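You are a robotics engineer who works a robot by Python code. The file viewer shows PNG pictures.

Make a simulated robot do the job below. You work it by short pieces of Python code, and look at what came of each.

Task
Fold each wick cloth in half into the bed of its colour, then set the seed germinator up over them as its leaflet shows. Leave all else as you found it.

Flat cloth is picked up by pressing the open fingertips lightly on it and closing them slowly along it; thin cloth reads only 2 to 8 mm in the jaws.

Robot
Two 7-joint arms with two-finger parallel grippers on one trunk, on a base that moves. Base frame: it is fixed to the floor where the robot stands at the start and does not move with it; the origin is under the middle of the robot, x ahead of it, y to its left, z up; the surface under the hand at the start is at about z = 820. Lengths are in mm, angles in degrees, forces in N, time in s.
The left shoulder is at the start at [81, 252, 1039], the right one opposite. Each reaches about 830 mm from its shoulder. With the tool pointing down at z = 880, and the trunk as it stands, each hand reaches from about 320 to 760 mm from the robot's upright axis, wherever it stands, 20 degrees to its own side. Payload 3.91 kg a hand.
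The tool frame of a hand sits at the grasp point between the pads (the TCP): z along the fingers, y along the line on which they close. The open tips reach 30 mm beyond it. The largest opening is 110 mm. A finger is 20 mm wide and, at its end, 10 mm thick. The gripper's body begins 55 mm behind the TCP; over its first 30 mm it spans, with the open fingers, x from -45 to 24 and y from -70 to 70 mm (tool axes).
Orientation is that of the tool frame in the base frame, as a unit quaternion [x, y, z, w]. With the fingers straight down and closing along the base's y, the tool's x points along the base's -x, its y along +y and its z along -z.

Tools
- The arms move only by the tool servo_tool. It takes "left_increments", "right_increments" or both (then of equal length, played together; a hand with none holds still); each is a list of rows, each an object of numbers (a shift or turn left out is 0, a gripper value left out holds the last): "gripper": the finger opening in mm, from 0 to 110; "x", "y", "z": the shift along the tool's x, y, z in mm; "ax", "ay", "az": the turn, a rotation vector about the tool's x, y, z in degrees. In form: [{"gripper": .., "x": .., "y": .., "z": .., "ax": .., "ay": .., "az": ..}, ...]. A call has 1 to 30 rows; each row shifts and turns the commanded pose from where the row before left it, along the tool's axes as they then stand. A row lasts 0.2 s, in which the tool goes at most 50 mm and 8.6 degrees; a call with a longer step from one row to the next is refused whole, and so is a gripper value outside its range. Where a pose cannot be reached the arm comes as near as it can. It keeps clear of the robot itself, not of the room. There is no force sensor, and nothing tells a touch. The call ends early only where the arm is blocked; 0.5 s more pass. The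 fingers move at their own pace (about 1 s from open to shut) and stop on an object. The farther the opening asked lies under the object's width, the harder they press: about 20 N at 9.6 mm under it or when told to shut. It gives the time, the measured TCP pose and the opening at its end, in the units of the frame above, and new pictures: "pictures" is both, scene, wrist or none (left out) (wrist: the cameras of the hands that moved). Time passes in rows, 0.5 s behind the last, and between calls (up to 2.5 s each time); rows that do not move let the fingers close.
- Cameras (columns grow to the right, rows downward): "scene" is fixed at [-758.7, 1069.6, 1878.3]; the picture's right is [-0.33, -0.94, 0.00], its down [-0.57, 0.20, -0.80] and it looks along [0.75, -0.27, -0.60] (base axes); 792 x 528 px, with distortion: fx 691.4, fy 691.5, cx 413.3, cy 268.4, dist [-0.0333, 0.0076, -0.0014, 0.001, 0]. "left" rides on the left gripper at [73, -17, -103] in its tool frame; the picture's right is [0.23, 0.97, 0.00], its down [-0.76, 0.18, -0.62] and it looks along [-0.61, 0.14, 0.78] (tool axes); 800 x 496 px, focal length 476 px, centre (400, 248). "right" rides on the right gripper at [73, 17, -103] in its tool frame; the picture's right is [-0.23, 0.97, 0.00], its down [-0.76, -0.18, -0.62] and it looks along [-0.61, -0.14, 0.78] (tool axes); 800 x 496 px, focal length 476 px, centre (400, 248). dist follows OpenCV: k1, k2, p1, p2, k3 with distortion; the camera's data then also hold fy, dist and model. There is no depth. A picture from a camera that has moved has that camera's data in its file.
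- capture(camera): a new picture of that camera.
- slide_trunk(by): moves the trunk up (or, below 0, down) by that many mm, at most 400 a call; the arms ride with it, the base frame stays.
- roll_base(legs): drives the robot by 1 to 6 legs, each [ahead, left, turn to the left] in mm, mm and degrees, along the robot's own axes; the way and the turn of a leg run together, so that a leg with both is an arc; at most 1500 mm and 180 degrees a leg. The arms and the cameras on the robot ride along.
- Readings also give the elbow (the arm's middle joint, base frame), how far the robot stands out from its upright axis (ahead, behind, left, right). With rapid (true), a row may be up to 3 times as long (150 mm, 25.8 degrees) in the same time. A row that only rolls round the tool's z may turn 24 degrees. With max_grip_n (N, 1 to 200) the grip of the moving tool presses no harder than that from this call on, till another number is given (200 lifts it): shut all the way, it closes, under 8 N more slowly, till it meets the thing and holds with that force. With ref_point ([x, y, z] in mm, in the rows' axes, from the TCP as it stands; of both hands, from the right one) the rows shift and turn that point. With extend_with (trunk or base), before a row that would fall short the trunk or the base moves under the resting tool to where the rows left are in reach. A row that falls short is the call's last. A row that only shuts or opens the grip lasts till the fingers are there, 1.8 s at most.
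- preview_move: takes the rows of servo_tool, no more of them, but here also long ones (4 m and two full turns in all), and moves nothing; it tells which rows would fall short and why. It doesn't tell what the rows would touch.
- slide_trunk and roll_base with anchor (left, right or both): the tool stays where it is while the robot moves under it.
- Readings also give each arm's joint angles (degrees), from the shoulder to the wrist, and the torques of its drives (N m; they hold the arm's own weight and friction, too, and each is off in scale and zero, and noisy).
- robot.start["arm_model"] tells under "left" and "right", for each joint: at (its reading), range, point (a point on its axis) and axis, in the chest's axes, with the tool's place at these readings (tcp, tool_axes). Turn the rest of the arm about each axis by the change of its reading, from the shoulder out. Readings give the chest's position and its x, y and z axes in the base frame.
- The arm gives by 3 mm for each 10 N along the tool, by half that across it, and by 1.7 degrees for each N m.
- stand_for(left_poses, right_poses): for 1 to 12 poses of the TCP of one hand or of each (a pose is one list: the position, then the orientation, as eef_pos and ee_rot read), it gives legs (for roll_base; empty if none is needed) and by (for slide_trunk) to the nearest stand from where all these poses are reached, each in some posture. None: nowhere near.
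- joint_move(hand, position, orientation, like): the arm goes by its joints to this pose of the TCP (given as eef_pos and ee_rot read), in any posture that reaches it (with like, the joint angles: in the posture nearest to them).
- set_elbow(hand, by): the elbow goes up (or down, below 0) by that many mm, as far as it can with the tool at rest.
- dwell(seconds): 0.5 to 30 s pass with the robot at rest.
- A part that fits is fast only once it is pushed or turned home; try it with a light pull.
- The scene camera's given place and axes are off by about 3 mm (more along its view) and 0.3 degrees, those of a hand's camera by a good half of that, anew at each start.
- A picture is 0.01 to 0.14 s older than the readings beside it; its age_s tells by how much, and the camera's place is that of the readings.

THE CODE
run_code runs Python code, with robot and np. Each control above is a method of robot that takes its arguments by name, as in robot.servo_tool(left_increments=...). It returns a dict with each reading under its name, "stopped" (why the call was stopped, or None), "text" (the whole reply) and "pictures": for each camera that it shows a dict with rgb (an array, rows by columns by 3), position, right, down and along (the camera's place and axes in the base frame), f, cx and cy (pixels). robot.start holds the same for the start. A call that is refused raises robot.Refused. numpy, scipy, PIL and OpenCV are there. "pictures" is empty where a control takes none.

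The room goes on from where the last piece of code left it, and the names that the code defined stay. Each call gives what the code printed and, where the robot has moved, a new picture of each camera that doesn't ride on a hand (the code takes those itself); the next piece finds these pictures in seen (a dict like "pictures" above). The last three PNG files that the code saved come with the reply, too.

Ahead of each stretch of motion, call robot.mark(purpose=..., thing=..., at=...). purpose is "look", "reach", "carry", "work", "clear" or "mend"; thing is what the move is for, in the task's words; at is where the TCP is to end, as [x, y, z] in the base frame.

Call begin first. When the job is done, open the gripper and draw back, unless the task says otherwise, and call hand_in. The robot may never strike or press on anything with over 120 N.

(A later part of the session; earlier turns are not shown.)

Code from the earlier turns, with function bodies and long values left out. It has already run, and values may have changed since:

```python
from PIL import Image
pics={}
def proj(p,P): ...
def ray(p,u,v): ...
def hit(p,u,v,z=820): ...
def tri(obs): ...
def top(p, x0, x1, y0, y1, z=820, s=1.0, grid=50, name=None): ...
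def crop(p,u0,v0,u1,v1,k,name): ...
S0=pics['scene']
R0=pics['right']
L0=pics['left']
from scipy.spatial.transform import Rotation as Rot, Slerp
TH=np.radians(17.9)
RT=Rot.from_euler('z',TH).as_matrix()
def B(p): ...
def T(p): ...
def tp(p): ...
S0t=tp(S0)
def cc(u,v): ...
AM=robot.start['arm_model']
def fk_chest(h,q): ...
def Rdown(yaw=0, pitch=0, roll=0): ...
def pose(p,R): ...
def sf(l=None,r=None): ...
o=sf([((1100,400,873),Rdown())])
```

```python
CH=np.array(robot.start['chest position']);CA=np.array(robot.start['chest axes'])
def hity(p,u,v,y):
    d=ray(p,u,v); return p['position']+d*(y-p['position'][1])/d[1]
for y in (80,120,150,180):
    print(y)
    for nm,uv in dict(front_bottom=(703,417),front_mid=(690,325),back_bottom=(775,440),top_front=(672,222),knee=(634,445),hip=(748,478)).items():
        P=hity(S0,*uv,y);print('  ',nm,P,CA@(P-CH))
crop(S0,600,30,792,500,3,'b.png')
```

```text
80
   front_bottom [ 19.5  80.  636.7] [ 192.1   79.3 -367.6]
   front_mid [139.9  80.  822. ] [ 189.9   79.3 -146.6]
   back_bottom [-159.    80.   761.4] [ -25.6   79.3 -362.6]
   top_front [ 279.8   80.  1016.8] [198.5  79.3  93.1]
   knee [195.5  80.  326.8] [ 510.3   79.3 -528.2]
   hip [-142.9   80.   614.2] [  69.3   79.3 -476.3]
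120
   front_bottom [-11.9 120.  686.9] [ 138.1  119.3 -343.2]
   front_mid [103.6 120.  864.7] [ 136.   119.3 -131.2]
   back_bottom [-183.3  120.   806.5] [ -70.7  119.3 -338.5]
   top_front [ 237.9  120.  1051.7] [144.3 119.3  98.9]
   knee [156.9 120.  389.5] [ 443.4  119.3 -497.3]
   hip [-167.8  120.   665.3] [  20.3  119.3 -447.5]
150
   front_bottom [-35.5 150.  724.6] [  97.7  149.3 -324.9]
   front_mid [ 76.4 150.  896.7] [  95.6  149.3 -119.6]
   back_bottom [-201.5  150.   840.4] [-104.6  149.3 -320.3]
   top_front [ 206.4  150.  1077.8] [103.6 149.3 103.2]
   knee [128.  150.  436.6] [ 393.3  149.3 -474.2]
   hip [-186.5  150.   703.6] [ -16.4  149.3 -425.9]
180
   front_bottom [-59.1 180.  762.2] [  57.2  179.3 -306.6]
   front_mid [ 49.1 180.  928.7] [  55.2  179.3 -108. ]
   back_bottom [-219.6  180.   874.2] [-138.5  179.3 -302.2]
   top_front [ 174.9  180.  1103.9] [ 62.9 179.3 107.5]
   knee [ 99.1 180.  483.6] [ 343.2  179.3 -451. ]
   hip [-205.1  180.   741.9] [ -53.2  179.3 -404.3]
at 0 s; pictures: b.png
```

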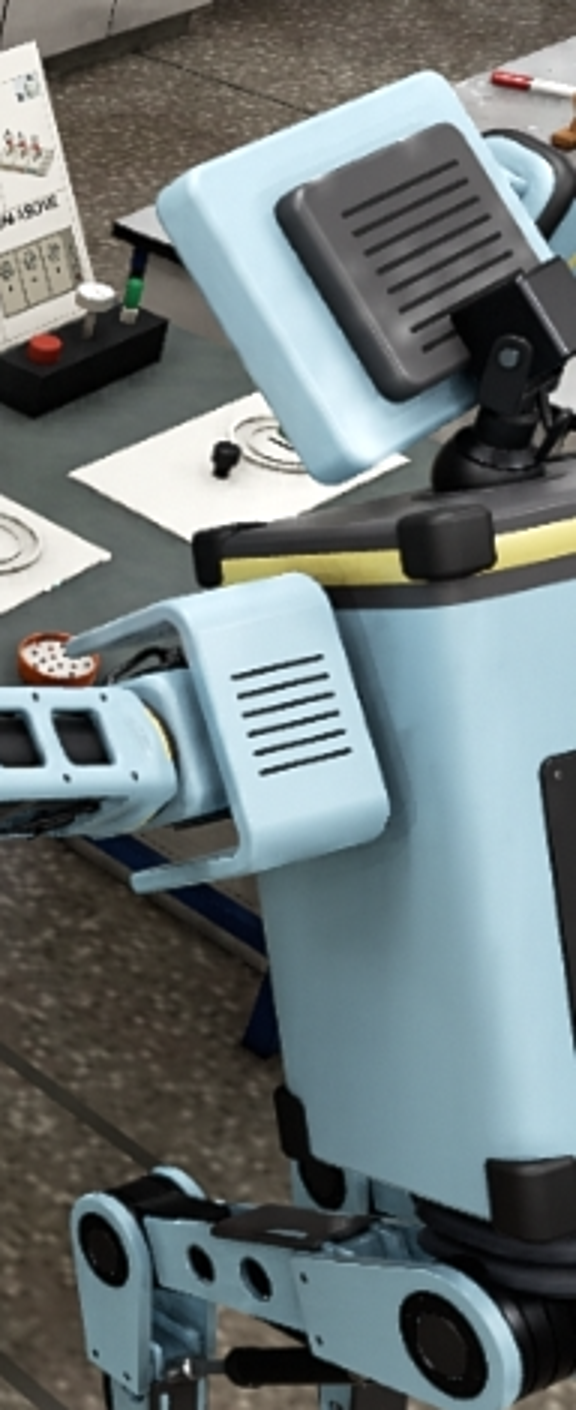

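```python
print(hity(S0t,520,73,-232),hity(S0t,611.5,43.5,-640),hity(S0t,611.5,43.5,-660))
ST=dict(robot.start)
def upd(r):
    global ST
    for k,v in r.items():
        if k not in('pictures',): ST[k]=v
    return r
def cur(h):
    return T(ST[h+'_eef_pos']),RT.T@Rot.from_quat(ST[h+'_ee_rot']).as_matrix()
def ypr(R):
    M=R@np.array([[-1,0,0],[0,1,0],[0,0,-1.]]).T
    y,r,p=Rot.from_matrix(M).as_euler('ZXY',degrees=True);return np.array([y,-p,r])
def status():
    for h in('left','right'):
        p,R=cur(h);print(h,p,'ypr',ypr(R),'open',ST[h+'_opening'],'q',np.array(ST[h+'_joint angles']),'elb',T(ST[h+'_elbow']))
    x,y,hd=ST['robot x, y, heading'];print('base',T([x,y,0])[:2],'rel head',round(hd-17.9,1),'chest',T(ST['chest position']),'trunk',ST['trunk travel left (down, up)'],'t',ST['time'],'stopped',ST['stopped'])
def to_rows(start,poses):
    p0,R0=start;rows=[]
    for x in poses:
        p,R=x[0],x[1]
        d=R0.T@(np.array(p)-p0);w=np.degrees(Rot.from_matrix(R0.T@R).as_rotvec())
        row=dict(x=float(d[0]),y=float(d[1]),z=float(d[2]),ax=float(w[0]),ay=float(w[1]),az=float(w[2]))
        if len(x)>2 and x[2] is not None: row['gripper']=float(x[2])
        rows.append(row);p0,R0=np.array(p,float),R
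    return rows
def dense(start,wps,g0,blend=25):
    # polyline through waypoints (p,R,grip), corners rounded
    P=[np.array(start[0],float)]+[np.array(w[0],float) for w in wps]
    Rs=[start[1]]+[w[1] for w in wps];G=[g0]
    for w in wps: G.append(w[2] if len(w)>2 and w[2] is not None else G[-1])
    n=len(wps);t=np.linspace(0,n,200*n+1)
    pos=np.stack([np.interp(t,np.arange(n+1),np.array(P)[:,k]) for k in range(3)],1)
    for i in range(1,n):
        l0=np.linalg.norm(P[i]-P[i-1]);l1=np.linalg.norm(P[i+1]-P[i])
        if min(l0,l1)<1 or blend<=0: continue
        r=min(blend,.45*l0,.45*l1);t0=i-r/l0;t1=i+r/l1
        A=P[i]+(P[i-1]-P[i])*r/l0;C=P[i]+(P[i+1]-P[i])*r/l1
        m=(t>=t0)&(t<=t1);s=((t[m]-t0)/(t1-t0))[:,None]
        pos[m]=(1-s)**2*A+2*s*(1-s)*P[i]+s*s*C
    rot=Slerp(np.arange(n+1),Rot.from_matrix(np.array(Rs)))(t)
    return t,pos,rot,np.interp(t,np.arange(n+1),G)
def plan(L=None,R=None,v=40,w=7,blend=25,starts=None,ease=True):
    D={}
    for h,wps in(('left',L),('right',R)):
        if wps:
            st=starts[h] if starts and h in starts else cur(h)
            D[h]=(st,dense(st,wps,GR[h],blend),any(len(x)>2 and x[2] is not None for x in wps))
    cost=None
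    for h,(st,(t,pos,rot,g),_) in D.items():
        c=np.maximum(np.linalg.norm(np.diff(pos,axis=0),axis=1)/v,np.degrees((rot[:-1].inv()*rot[1:]).magnitude())/w)+1e-7
        cost=c if cost is None else np.maximum(cost,c)
    cum=np.r_[0,np.cumsum(cost)];tot=cum[-1]
    if ease and tot>1.5:
        n=int(np.ceil(tot+1.2));wt=np.ones(n);wt[0]=.5;wt[-1]=.3
    else:
        n=max(1,int(np.ceil(tot)));wt=np.ones(n)
    s=np.cumsum(wt)/wt.sum()*tot
    idx=np.interp(s,cum,np.arange(len(cum)))
    out={};ps={}
    for h,(st,(t,pos,rot,g),hg) in D.items():
        k=np.arange(len(t));sl=Slerp(k,rot)
        ps[h]=[(np.array([np.interp(i,k,pos[:,j]) for j in range(3)]),sl(i).as_matrix(),float(np.interp(i,k,g)) if hg else None) for i in idx]
        out[h+'_increments']=to_rows(st,ps[h])
    return out,ps
GR={'left':110.,'right':110.};CMD={}
PICS={}
def run(out,ps=None,pictures=None,**kw):
    n=len(next(iter(out.values())))
    for i in range(0,n,30):
        a={k:v[i:i+30] for k,v in out.items()}
        if pictures and i+30>=n: a['pictures']=pictures
        r=upd(robot.servo_tool(**a,**kw))
        for k,v in a.items():
            for row in v:
                if 'gripper' in row: GR[k.split('_')[0]]=row['gripper']
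        if r['stopped']: print('STOPPED',r['stopped']);print(r['text'][:600]);break
    if ps:
        for h in ps: CMD[h]=ps[h][-1][:2]
    for c,p in r['pictures'].items(): PICS[c]=tp(p)
    return r
def go(L=None,R=None,v=40,w=7,blend=25,starts=None,ease=True,**kw):
    out,ps=plan(L,R,v,w,blend,starts,ease);return run(out,ps,**kw)
def prev(L=None,R=None,**kw):
    out,ps=plan(L,R,**kw);n=len(next(iter(out.values())))
    if n>30:
        idx=np.unique(np.linspace(0,n-1,30).astype(int))
        out={h+'_increments':to_rows(cur(h),[ps[h][i] for i in idx]) for h in ps}
    print(n,'rows:',robot.preview_move(**out)['text'])
def mark(purpose,thing,p): robot.mark(purpose=purpose,thing=thing,at=[float(x) for x in B(p)])
def cap(c,name=None,k=2):
    p=tp(robot.capture(camera=c)['pictures'][c]);PICS[c]=p
    if name:
        im=Image.fromarray(p['rgb']);im.resize((im.width*k,im.height*k),Image.BICUBIC).save(name)
    return p
def camof(h,p,R):
    s=1 if h=='left' else -1
    return dict(position=p+R@np.array([73,-17*s,-103.]),right=R@np.array([.228*s,.9737,0]),down=R@np.array([-.7612,.1784*s,-.6235]),along=R@np.array([-.6072,.142*s,.7818]),f=476,cx=400,cy=248)
status()
LF=[(1000,-232,1100),(1000,-650,1100),(870,-650,820),(870,-232,820)]
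for p_,ang in [((480,-330,1080),(-8,50,0)),((500,-340,1100),(-8,55,0)),((520,-360,1080),(0,55,0))]:
    print(proj(camof('right',np.array(p_,float),Rdown(*ang)),LF))
    prev(R=[(p_,Rdown(*ang))])
```

```text
[1017.  -232.  1086.9] [1005.4 -640.  1095.4] [1020.2 -660.  1087.1]
left [ 403.8  332.5 1062.1] ypr [-17.9  -0.    0.1] open 109.9 q [  77.3  113.3  -11.5  125.5  124.8 -106.1   29.2] elb [ 189.   528.1 1152.4]
right [ 347.  -258.6 1052.8] ypr [-18.  -0.   0.] open 110.0 q [ 133.6   32.9  -63.5  113.1  112.  -115.2   87.2] elb [ 223.7 -501.7 1104.1]
base [ 0.8 -1.3] rel head -17.9 chest [  60.2  -18.7 1049.2] trunk [-300.0, 214.0] t 0.0 stopped None
[[592.5 239.8]
 [298.4 290.8]
 [211.4  81.8]
 [554.  -31.4]]
9 rows: every row is in reach
[[ 593.7  188. ]
 [ 289.7  245.8]
 [ 187.7   20.5]
 [ 560.7 -115.3]]
10 rows: every row is in reach
[[555.7 211.8]
 [240.5 270.3]
 [129.6  25.1]
 [531.2 -85. ]]
10 rows: every row is in reach
at 0 s; pictures: scene
```

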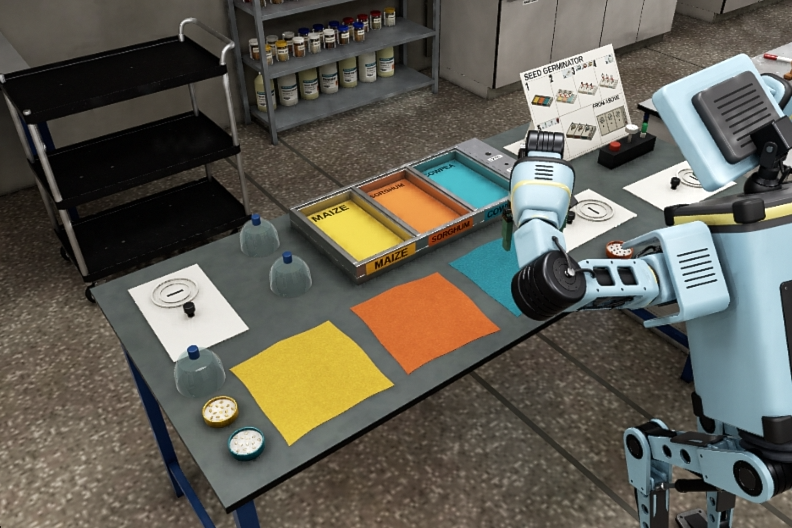

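```python
from scipy.optimize import least_squares
LF=np.array([(1000,-235,1055),(1000,-655,1055),(870,-655,822),(870,-235,822)],float)
tgt=np.array([(575,245),(225,290),(170,45),(610,5)])
def f(x): return np.r_[(proj(camof('right',x[:3],Rdown(*x[3:])),LF)-tgt).ravel(),x[5]*.5]
s=least_squares(f,[520,-360,1080,0,50,0]);print(s.x,proj(camof('right',s.x[:3],Rdown(*s.x[3:])),LF))
prev(R=[(s.x[:3],Rdown(*s.x[3:]))])
LOOK=s.x
```

```text
[ 555.8 -497.2 1030.7   13.8   50.9   -3.2] [[576.4 246.7]
 [232.6 289.9]
 [165.3  41.2]
 [607.6   7.9]]
10 rows: every row is in reach
at 0 s; pictures: scene
```

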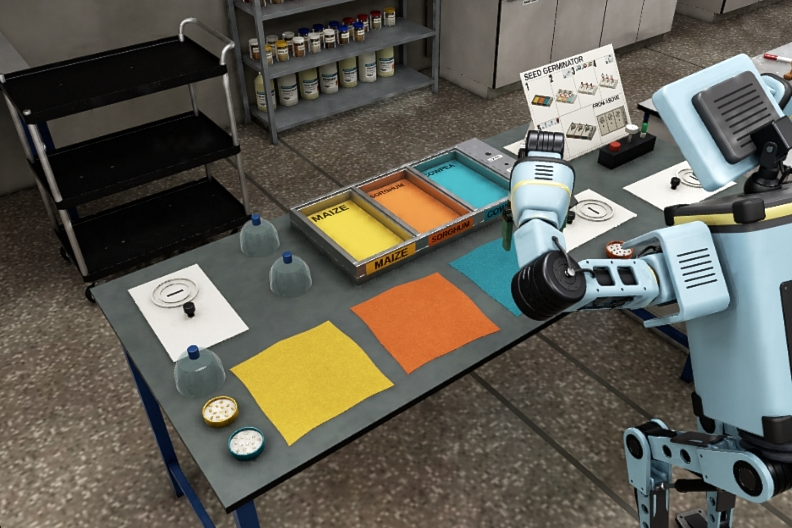

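```python
mark('look','leaflet',LOOK[:3])
r=go(R=[(LOOK[:3],Rdown(*LOOK[3:]))])
status()
R1=cap('right')
im=Image.fromarray(R1['rgb']).rotate(180);im.resize((1600,992),Image.BICUBIC).save('a.png')
im.crop((150,170,680,496)).resize((530*3,326*3),Image.LANCZOS).save('b.png')
```

```text
left [ 403.8  332.5 1062.2] ypr [-17.9  -0.    0.1] open 109.9 q [  77.3  113.3  -11.4  125.4  124.8 -106.1   29.2] elb [ 189.   528.1 1152.4]
right [ 555.5 -498.3 1031. ] ypr [13.9 51.1 -3.3] open 110.0 q [119.7  54.5 -64.8  89.   83.1 -60.8   0.4] elb [ 127.9 -570.9 1032.6]
base [ 0.8 -1.3] rel head -17.9 chest [  60.3  -18.7 1048.8] trunk [-300.0, 214.0] t 2.5 stopped None
at 3 s; pictures: scene, a.png, b.png
```

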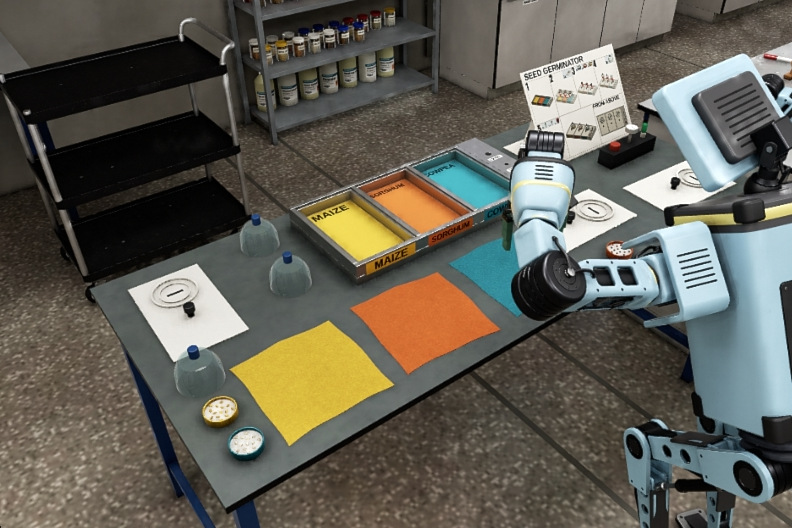

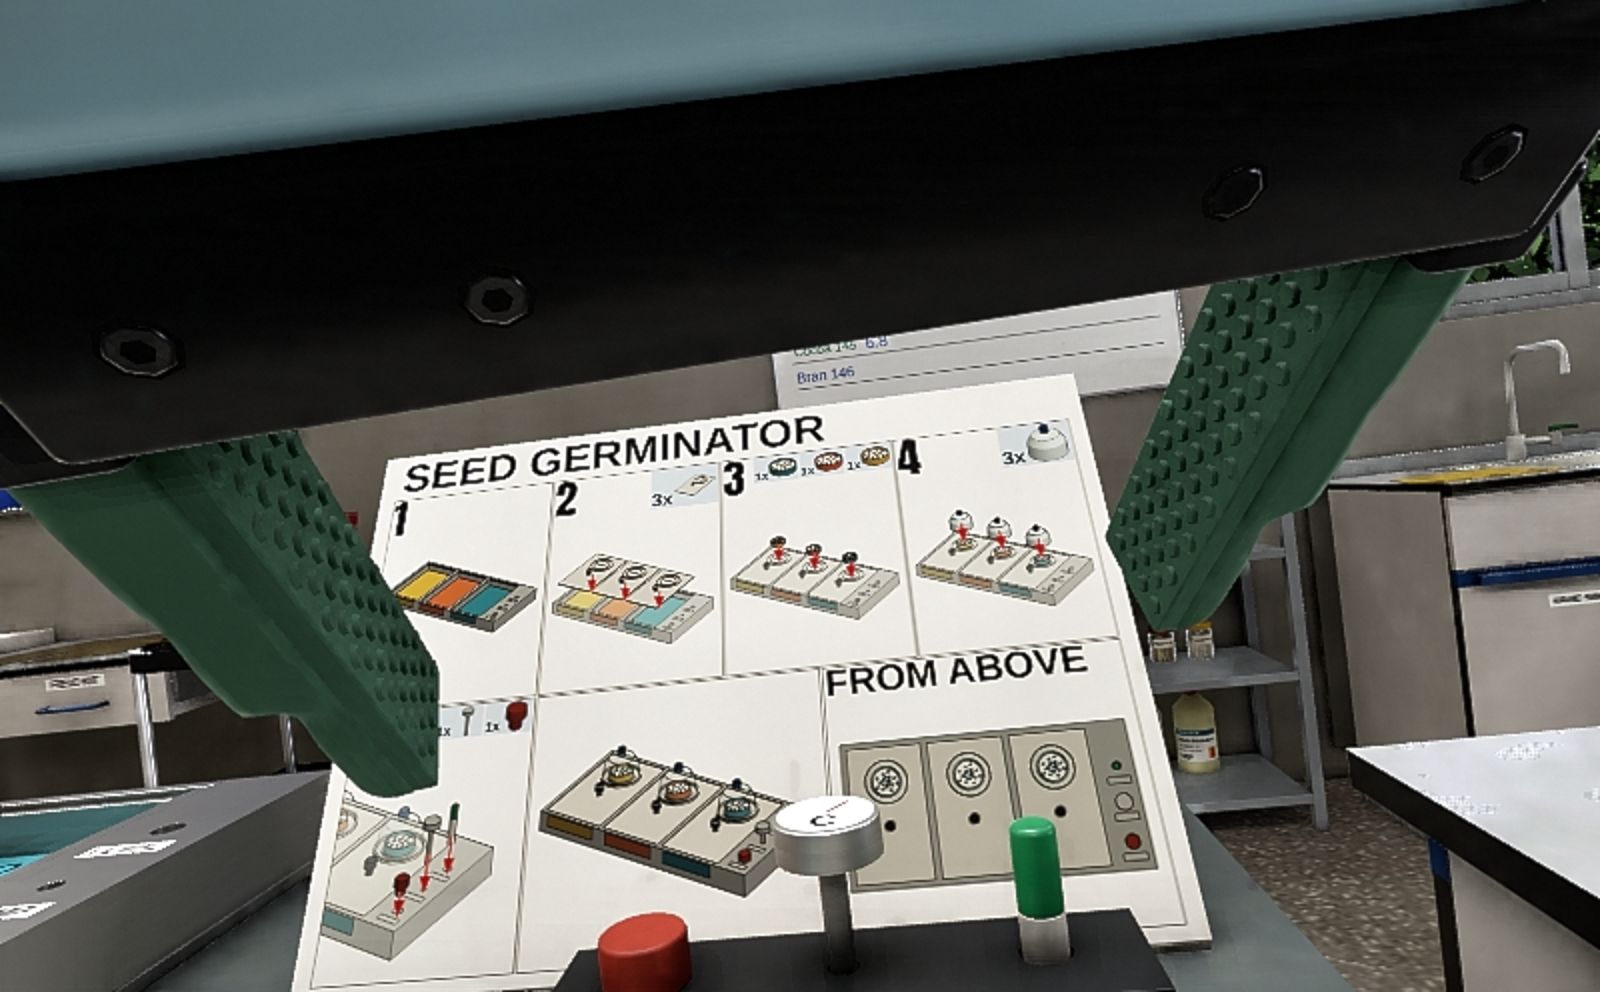

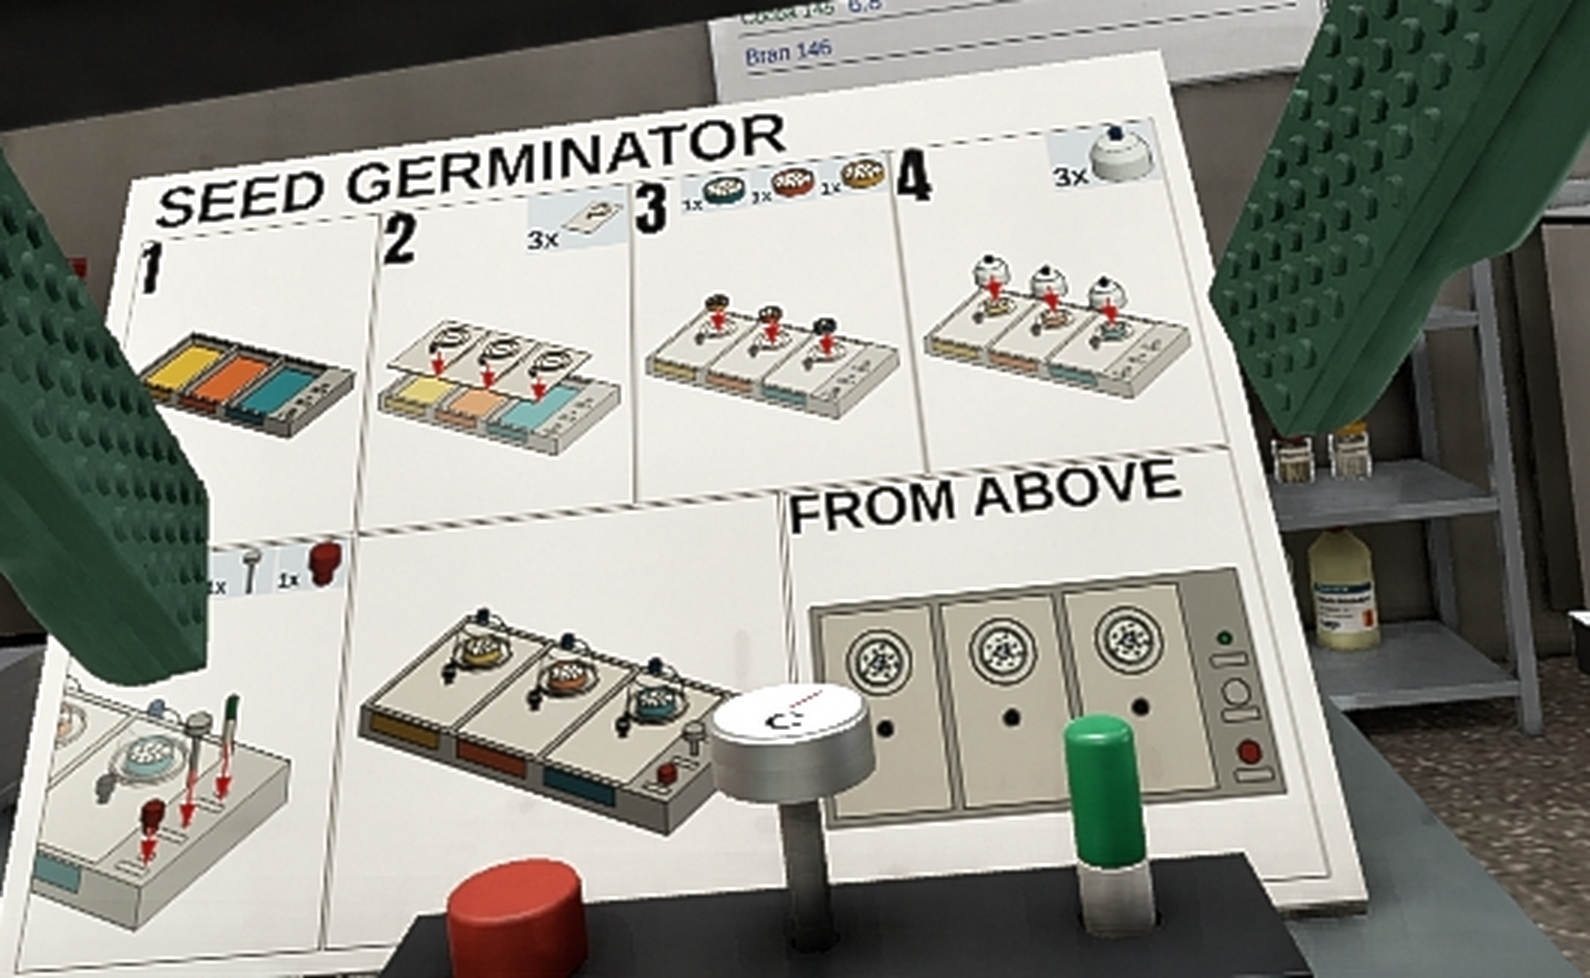

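```python
L0t=tp(L0);R0t=tp(R0)
top(L0t,380,760,0,720,z=822,s=2,grid=50,name='a.png')
print('max sw',[np.linalg.norm(fk_chest('left',[77,113,-11,q4,124,-106,29])[2][5]-np.array([20,252,0])).round() for q4 in (2,10,20,30,45,60)])
def base_now():
    x,y,hd=ST['robot x, y, heading'];return T([x,y,0])[:2],hd-17.9
def shifted(wps,stand):
    (p0,h0)=base_now();a,b,h1=stand
    Rz=Rot.from_euler('z',h0-h1,degrees=True).as_matrix()
    return [(Rz@(np.array(w[0],float)-[a,b,0])+[p0[0],p0[1],0],Rz@w[1])+tuple(w[2:]) for w in wps] if wps else None
def prevs(stand,L=None,R=None,**kw): prev(shifted(L,stand),shifted(R,stand),**kw)
Rp=Rdown(0,20)
for st in [(20,260,-17.9),(60,260,-17.9),(0,230,-17.9)]:
    print(st)
    prevs(st,L=[((647,200,950),Rp),((647,200,852),Rp),((647,200,1030),Rp)],R=[((457,200,950),Rp),((457,200,852),Rp),((457,200,1030),Rp)])
for st in [(250,110,-17.9),(250,140,-17.9),(250,80,-17.9)]:
    print(st)
    prevs(st,L=[((900,180,1030),Rp),((1001,180,1010),Rp),((1001,100,960),Rp),((1001,15,876),Rp)],R=[((710,180,1030),Rp),((811,180,1010),Rp),((811,100,960),Rp),((811,15,876),Rp)])
```

```text
max sw [np.float64(641.0), np.float64(643.0), np.float64(641.0), np.float64(634.0), np.float64(614.0), np.float64(584.0)]
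(20, 260, -17.9)
20 rows: left hand would fall short: row 12, 13, 18, 19, 20 (row 12: joint 2 at its end (1 is at the shoulder); short by 15.0 mm and 1.0 degrees; another posture of the arm reaches the last pose; with extend_with the robot looks for a place from which the rows are in reach)
(60, 260, -17.9)
20 rows: left hand would fall short: row 12, 13, 18, 19 (row 12: joint 2 at its end (1 is at the shoulder); short by 6.0 mm and 0.0 degrees; another posture of the arm reaches the last pose; with extend_with the robot looks for a place from which the rows are in reach)
(0, 230, -17.9)
20 rows: left hand would fall short: row 13, 14, 18, 19, 20 (row 13: joint 2 at its end (1 is at the shoulder); short by 16.0 mm and 1.0 degrees; another posture of the arm reaches the last pose; with extend_with the robot looks for a place from which the rows are in reach)
(250, 110, -17.9)
24 rows: left hand would fall short: row 19, 20, 21, 22, 23, 24 (row 19: joint 2 at its end (1 is at the shoulder); short by 38.0 mm and 0.0 degrees; another posture of the arm reaches the last pose; with extend_with the robot looks for a place from which the rows are in reach)
right hand would fall short: row 15, 16, 17, 18 (row 15: the arm would meet the robot's body; short by 25.0 mm and 2.0 degrees; another posture of the arm reaches the last pose; with extend_with the robot looks for a place from which the rows are in reach)
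(250, 140, -17.9)
23 rows: left hand would fall short: row 17, 18, 19, 20, 21, 22, 23 (row 17: joint 2 at its end (1 is at the shoulder); short by 33.0 mm and 0.0 degrees; another posture of the arm reaches the last pose; with extend_with the robot looks for a place from which the rows are in reach)
right hand would fall short: row 14, 15, 16, 17 (row 14: the arm would meet the robot's body; short by 9.0 mm and 1.0 degrees; another posture of the arm reaches the last pose; with extend_with the robot looks for a place from which the rows are in reach)
(250, 80, -17.9)
24 rows: left hand would fall short: row 20, 21, 22, 23, 24 (row 20: joint 2 at its end (1 is at the shoulder); short by 32.0 mm and 0.0 degrees; another posture of the arm reaches the last pose; with extend_with the robot looks for a place from which the rows are in reach)
right hand would fall short: row 14, 15, 16, 17, 18 (row 14: the arm would meet the robot's body; short by 7.0 mm and 0.0 degrees; another posture of the arm reaches the last pose; with extend_with the robot looks for a place from which the rows are in reach)
at 3 s; pictures: scene, a.png
```

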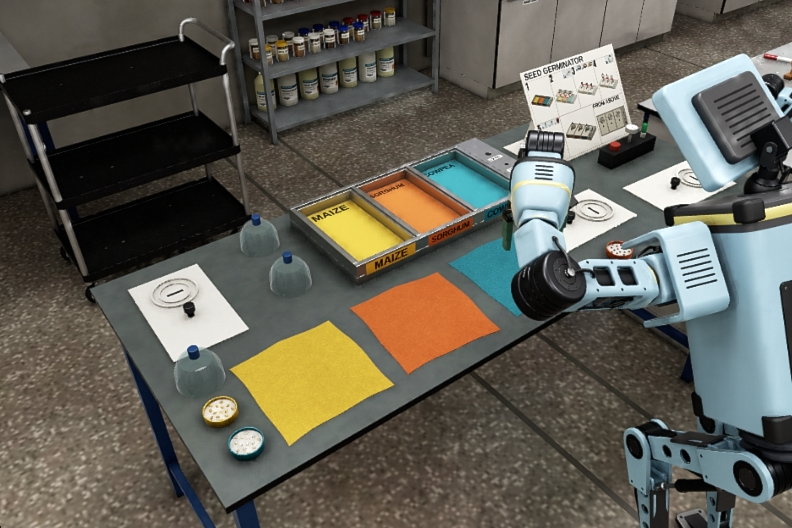

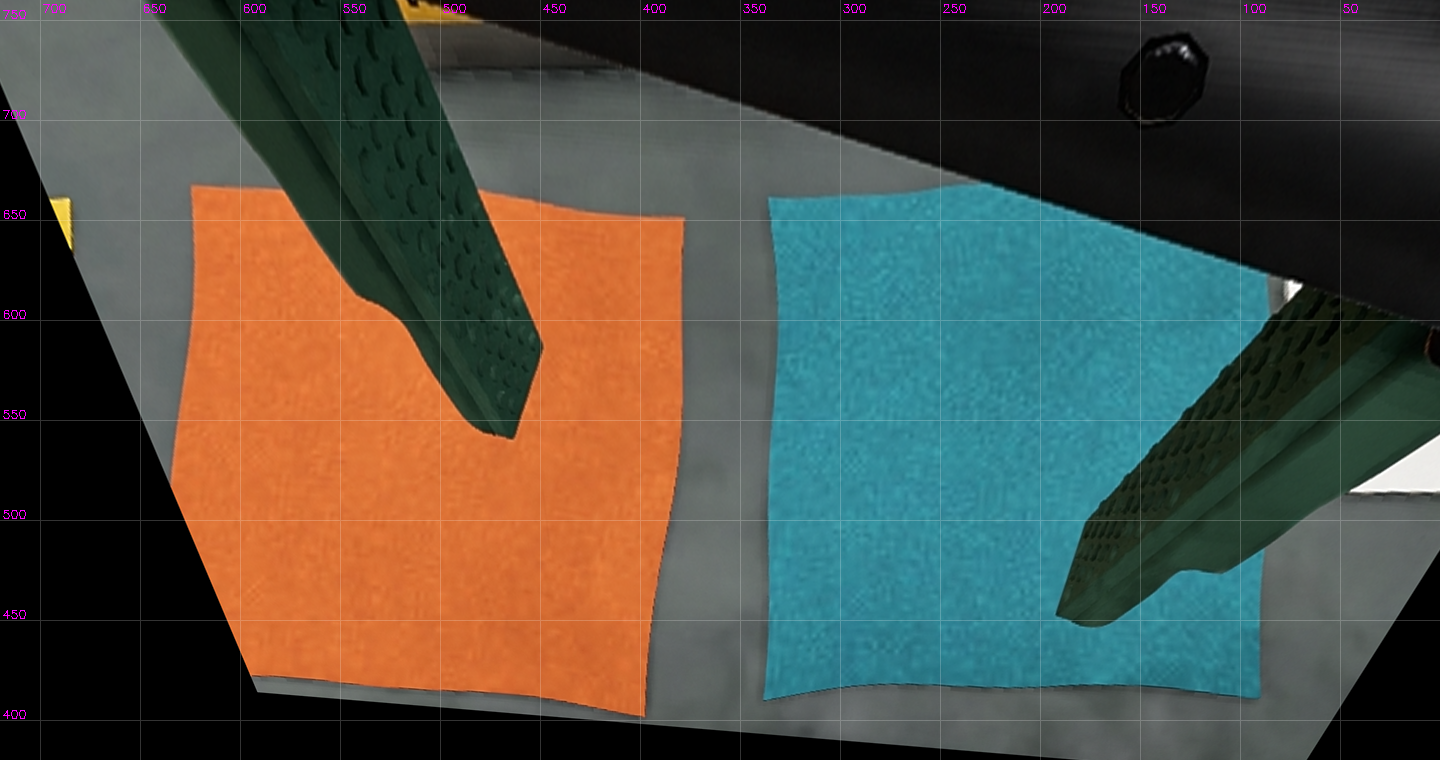

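```python
CH0=np.array([62.0,1.5,1049.]);CA0=np.array(robot.start['chest axes'])
def chest_for(stand=None,dz=0):
    if stand is None:
        return T(ST['chest position']),RT.T@np.array(ST['chest axes']).T
    a,b,h=stand;Rz=Rot.from_euler('z',h,degrees=True).as_matrix()
    return np.array([a,b,dz])+Rz@CH0,Rz@CA0.T
def fk(h,q,stand=None):
    c,Rc=chest_for(stand);p,R,pts,ax=fk_chest(h,q)
    return c+Rc@p,Rc@R,c+pts@Rc.T
def ik(h,p,R,q0,stand=None,ez=None,wq=.02):
    lo,hi=np.array(AM[h]['range']).T;q0=np.array(q0,float)
    def f(q):
        pp,RR,pts=fk(h,q,stand)
        e=[pp-p,np.degrees(Rot.from_matrix(RR@R.T).as_rotvec())*3,(q-q0)*wq*.2]
        if ez is not None: e.append([(pts[3,2]-ez)*.02])
        return np.concatenate(e)
    s=least_squares(f,np.clip(q0,lo+1,hi-1),bounds=(lo,hi))
    pp,RR,pts=fk(h,s.x,stand)
    return s.x,np.linalg.norm(pp-p),pts
def segd(a0,a1,b0,b1):
    t=np.linspace(0,1,21)[:,None];A=a0+t*(a1-a0);Bq=b0+t*(b1-b0)
    return np.linalg.norm(A[:,None]-Bq[None],axis=2).min()
QN=[115,45,-60,80,85,-70,30]
for st,pl,pr in [((20,260,-17.9),(635,210,852),(445,210,852)),((20,260,-17.9),(635,210,1030),(445,210,1030)),((245,110,-17.9),(985,180,1010),(795,180,1010)),((245,110,-17.9),(985,20,876),(795,20,876))]:
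  for ez in (1000,1080):
    ql,el,Pl=ik('left',np.array(pl),Rp,QN,st,ez);qr,er,Pr=ik('right',np.array(pr),Rp,QN,st,ez)
    print(st,pl,ez,'\n  L',ql,round(el,1),Pl[3],'\n  R',qr,round(er,1),Pr[3],'fore-wrist',segd(Pl[3],Pl[5],Pr[5],np.array(pr)).round(),'fore-fore',segd(Pl[3],Pl[5],Pr[3],Pr[5]).round())
```

```text
(20, 260, -17.9) (635, 210, 852) 1000 
  L [115.6  28.5 -80.3  94.5  63.5 -93.6  81.2] 0.0 [503.1 509.7 999.9] 
  R [116.7   3.3 -85.4 109.3  64.7 -95.   85.6] 0.0 [ 337.   -94.2 1000. ] fore-wrist 173.0 fore-fore 186.0
(20, 260, -17.9) (635, 210, 852) 1080 
  L [ 132.7   27.9 -103.6   94.5   77.1  -78.3   86.7] 0.0 [ 502.9  507.3 1079.3] 
  R [131.5   2.8 -97.9 109.3  74.7 -80.1  91.1] 0.0 [ 337.2  -91.8 1079.6] fore-wrist 176.0 fore-fore 185.0
(20, 260, -17.9) (635, 210, 1030) 1000 
  L [ 124.7   21.5  -61.    86.3   67.1 -115.    72.5] 0.0 [ 506.2  472.  1058.3] 
  R [ 125.8   -3.2  -61.7  101.2   76.1 -115.    79.2] 0.0 [ 345.7  -61.1 1064.8] fore-wrist 164.0 fore-fore 186.0
(20, 260, -17.9) (635, 210, 1030) 1080 
  L [ 129.3   23.5  -68.2   86.3   72.8 -110.3   74.4] 0.0 [ 504.1  482.8 1080.2] 
  R [ 128.7   -1.8  -64.5  101.2   79.1 -111.6   80. ] 0.0 [ 342.7  -68.4 1080.3] fore-wrist 167.0 fore-fore 186.0
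(245, 110, -17.9) (985, 180, 1010) 1000 
  L [ 112.9   22.7  -35.2   68.4   39.3 -115.    36.9] 0.0 [ 729.9  337.9 1003.6] 
  R [145.7 -23.  -89.4  55.2  93.6 -82.8  61.3] 6.6 [ 550.9  -86.4 1149.2] fore-wrist 103.0 fore-fore 160.0
(245, 110, -17.9) (985, 180, 1010) 1080 
  L [130.2  33.8 -73.3  68.4  71.6 -98.2  48.9] 0.0 [ 722.9  391.3 1080. ] 
  R [145.9 -23.  -89.7  55.2  94.  -82.6  61.3] 6.6 [ 550.6  -86.3 1150. ] fore-wrist 131.0 fore-fore 159.0
(245, 110, -17.9) (985, 20, 876) 1000 
  L [115.    9.  -64.6  49.7  51.4 -90.2  52.5] 0.0 [ 720.6  249.3 1000.8] 
  R [116.    1.5 -77.7  83.7  63.3 -91.5  60.7] 0.0 [ 564.5 -234.9 1000.1] fore-wrist 133.0 fore-fore 145.0
(245, 110, -17.9) (985, 20, 876) 1080 
  L [ 132.2   10.2 -107.    49.7   89.4  -72.9   58.6] 0.0 [ 721.5  255.  1078.7] 
  R [131.4   2.3 -96.7  83.7  80.2 -75.8  65.9] 0.0 [ 563.1 -238.5 1079.5] fore-wrist 142.0 fore-fore 145.0
at 3 s; pictures: none, as the robot has not moved
```

```python
def roll_to(a,b,h=None,**kw):
    x,y,hd=ST['robot x, y, heading'];P=B([a,b,0])
    d=Rot.from_euler('z',-hd,degrees=True).apply([P[0]-x,P[1]-y,0])
    if h is None or abs(h+17.9-hd)<1.5: legs=[[float(d[0]),float(d[1]),0.]]
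    else:
        th=np.radians(h+17.9-hd)
        M=np.array([[np.sin(th),-(1-np.cos(th))],[1-np.cos(th),np.sin(th)]])/th
        u=np.linalg.solve(M,d[:2]);legs=[[float(u[0]),float(u[1]),float(np.degrees(th))]]
    r=upd(robot.roll_base(legs=legs,**kw))
    if 'scene' in r['pictures']: PICS['scene']=tp(r['pictures']['scene'])
    if r['stopped']: print('STOPPED',r['stopped'])
    return r
def jmove(h,p,R,like=None):
    ps=pose(p,R);kw={} if like is None else dict(like=[float(x) for x in like])
    r=upd(robot.joint_move(hand=h,position=ps[:3],orientation=ps[3:],**kw))
    if r['stopped']: print('STOPPED',r['stopped'])
    return r
mark('reach','teal wick cloth',(632,211,852))
roll_to(20,265)
status()
R2=cap('right');L1=cap('left');S1=cap('scene')
ql,e,_=ik('left',np.array([632,211,1000.]),Rp,[128,26,-80,88,72,-100,78],None,1085);print(ql,e)
jmove('left',(632,211,1000),Rp,ql)
status()
L2=cap('left','a.png')
prev(R=[((442,211,960),Rp,50)])
Image.fromarray(R2['rgb']).resize((1600,992),Image.BICUBIC).save('b.png')
```

```text
left [ 420.5  598.1 1062.2] ypr [-17.8   0.1   0.1] open 109.9 q [  77.3  113.3  -11.4  125.4  124.8 -106.1   29.2] elb [ 204.9  795.4 1148.7]
right [ 574.  -233.5 1031.1] ypr [13.8 51.1 -3.3] open 110.0 q [119.7  54.5 -64.8  89.1  83.1 -60.9   0.6] elb [ 145.  -308.2 1036.2]
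base [ 18.8 260.5] rel head -18.0 chest [  79.8  245.1 1048.9] trunk [-300.0, 215.0] t 5.5 stopped None
[ 131.    25.8  -76.1   89.4   76.3 -103.7   77.8] 2.2537051833049542e-05
left [631.2 211.6 999.8] ypr [-0.1 20.1 -0.1] open 109.9 q [ 128.3   25.2  -72.6   89.6   73.6 -105.9   77.2] elb [ 506.7  495.2 1074.8]
right [ 574.1 -231.8 1030.6] ypr [13.8 51.1 -3.3] open 110.0 q [119.5  54.6 -64.9  89.1  83.  -60.7   0.6] elb [ 145.2 -309.6 1035.2]
base [ 18.8 260.9] rel head -18.0 chest [  79.6  245.9 1051.2] trunk [-300.0, 215.0] t 9.3 stopped None
13 rows: every row is in reach
at 9 s; pictures: scene, a.png, b.png
```

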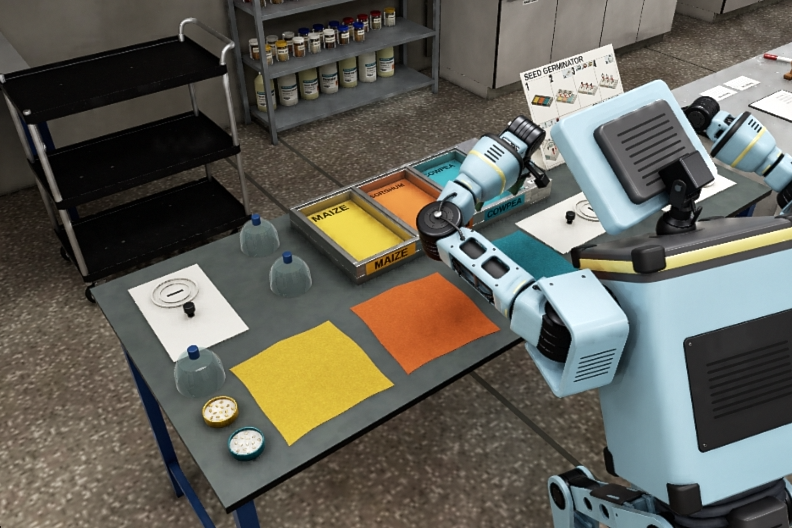

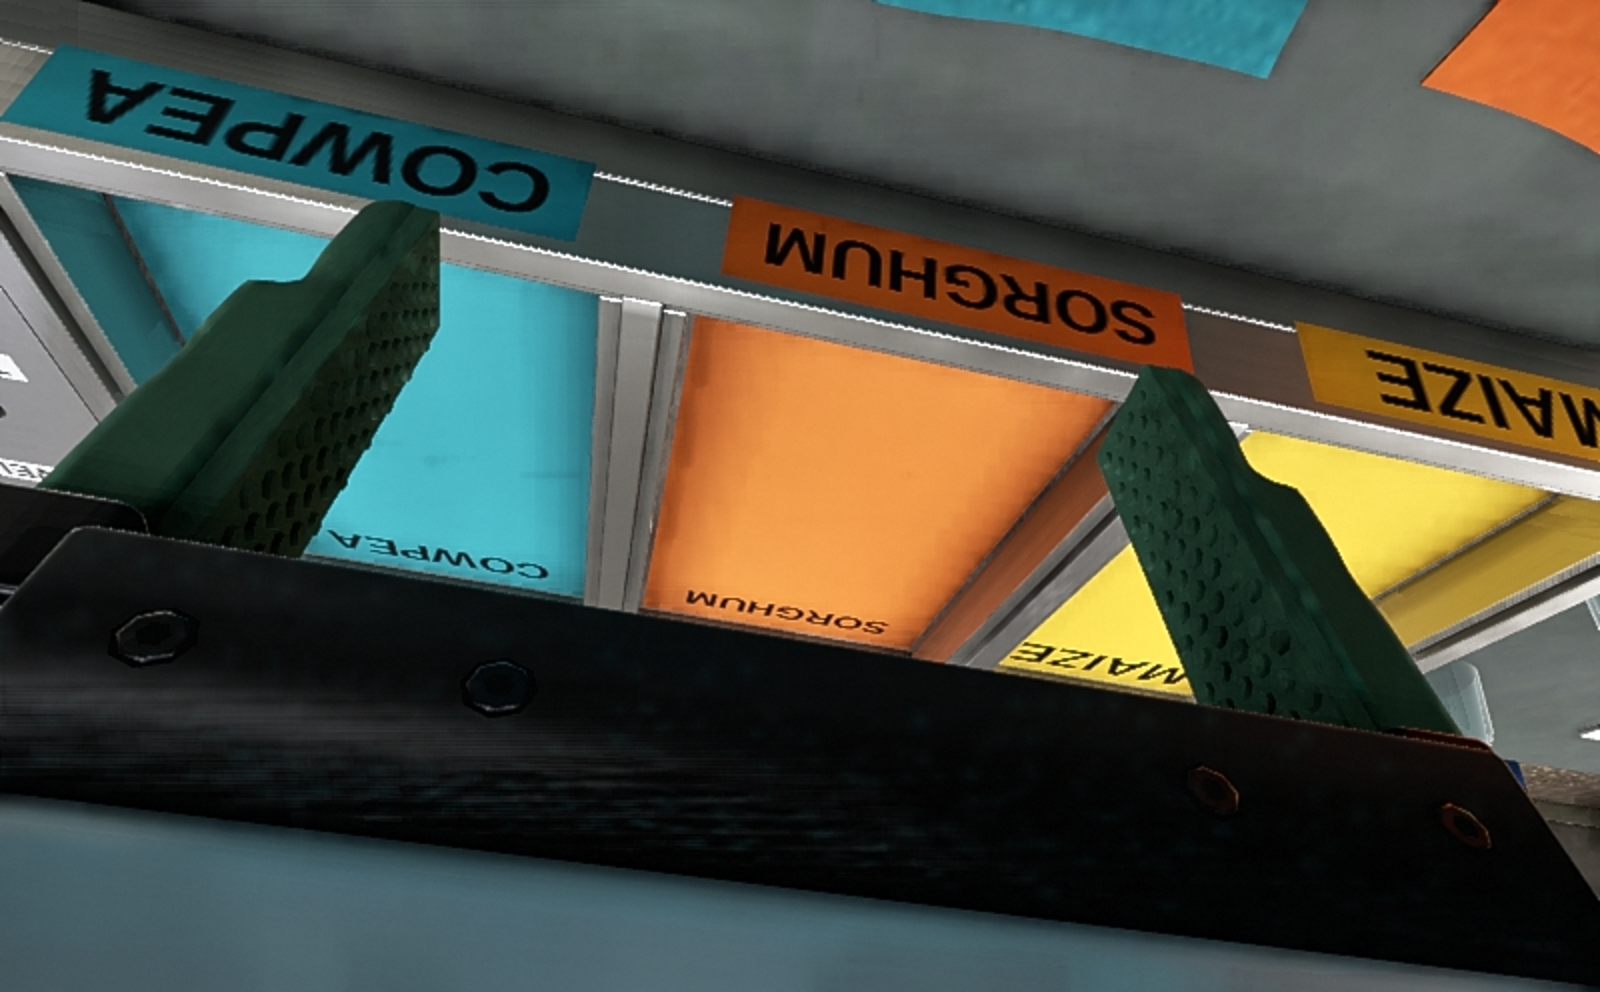

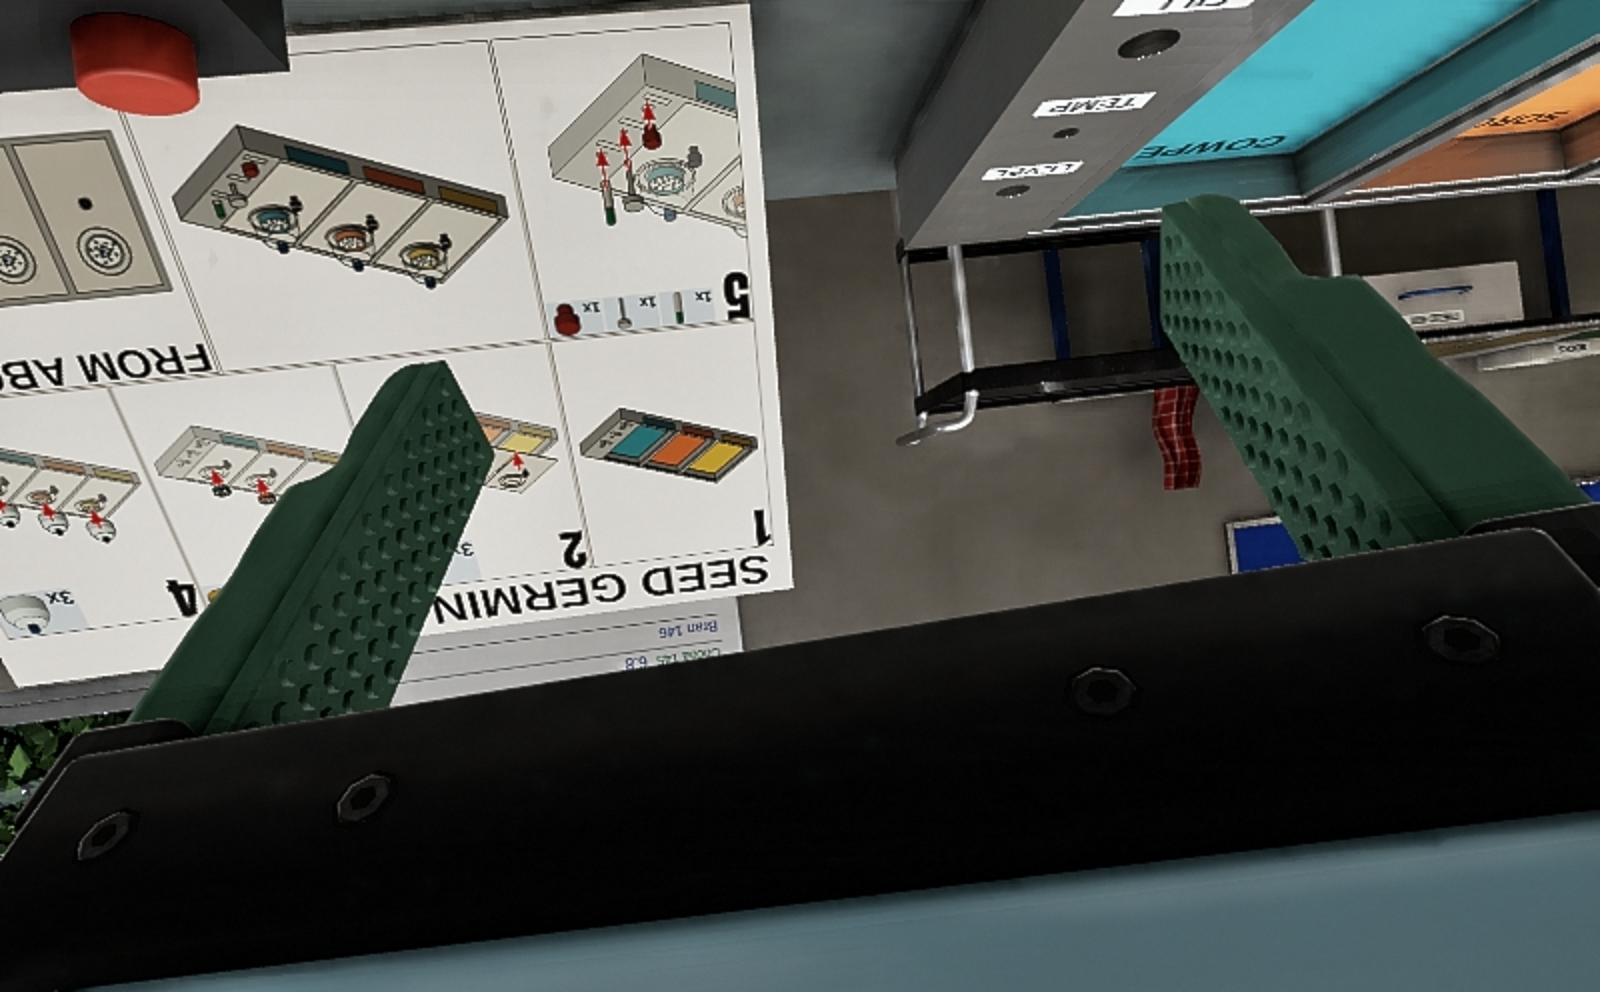

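```python
mark('reach','teal wick cloth',(442,211,852))
go(L=[((632,211,925),Rp,50)],R=[((442,211,925),Rp,50)])
status()
L3=cap('left','a.png');R3=cap('right','b.png')
Image.fromarray(L1['rgb']).resize((1600,992),Image.BICUBIC).save('c.png')
```

```text
left [632.8 212.1 924.5] ypr [ 0.1 19.8  0. ] open 50.1 q [124.3  27.6 -79.9  93.4  71.4 -97.6  80.7] elb [ 503.   506.5 1050.2]
right [439.7 210.5 923.7] ypr [ 0.2 20.3  0. ] open 49.8 q [124.5   3.3 -79.6 109.7  73.9 -98.5  85.5] elb [ 338.9  -89.  1050.6]
base [ 18.8 260.9] rel head -18.0 chest [  80.2  244.4 1049.2] trunk [-300.0, 215.0] t 12.9 stopped None
at 13 s; pictures: scene, a.png, b.png, c.png
```

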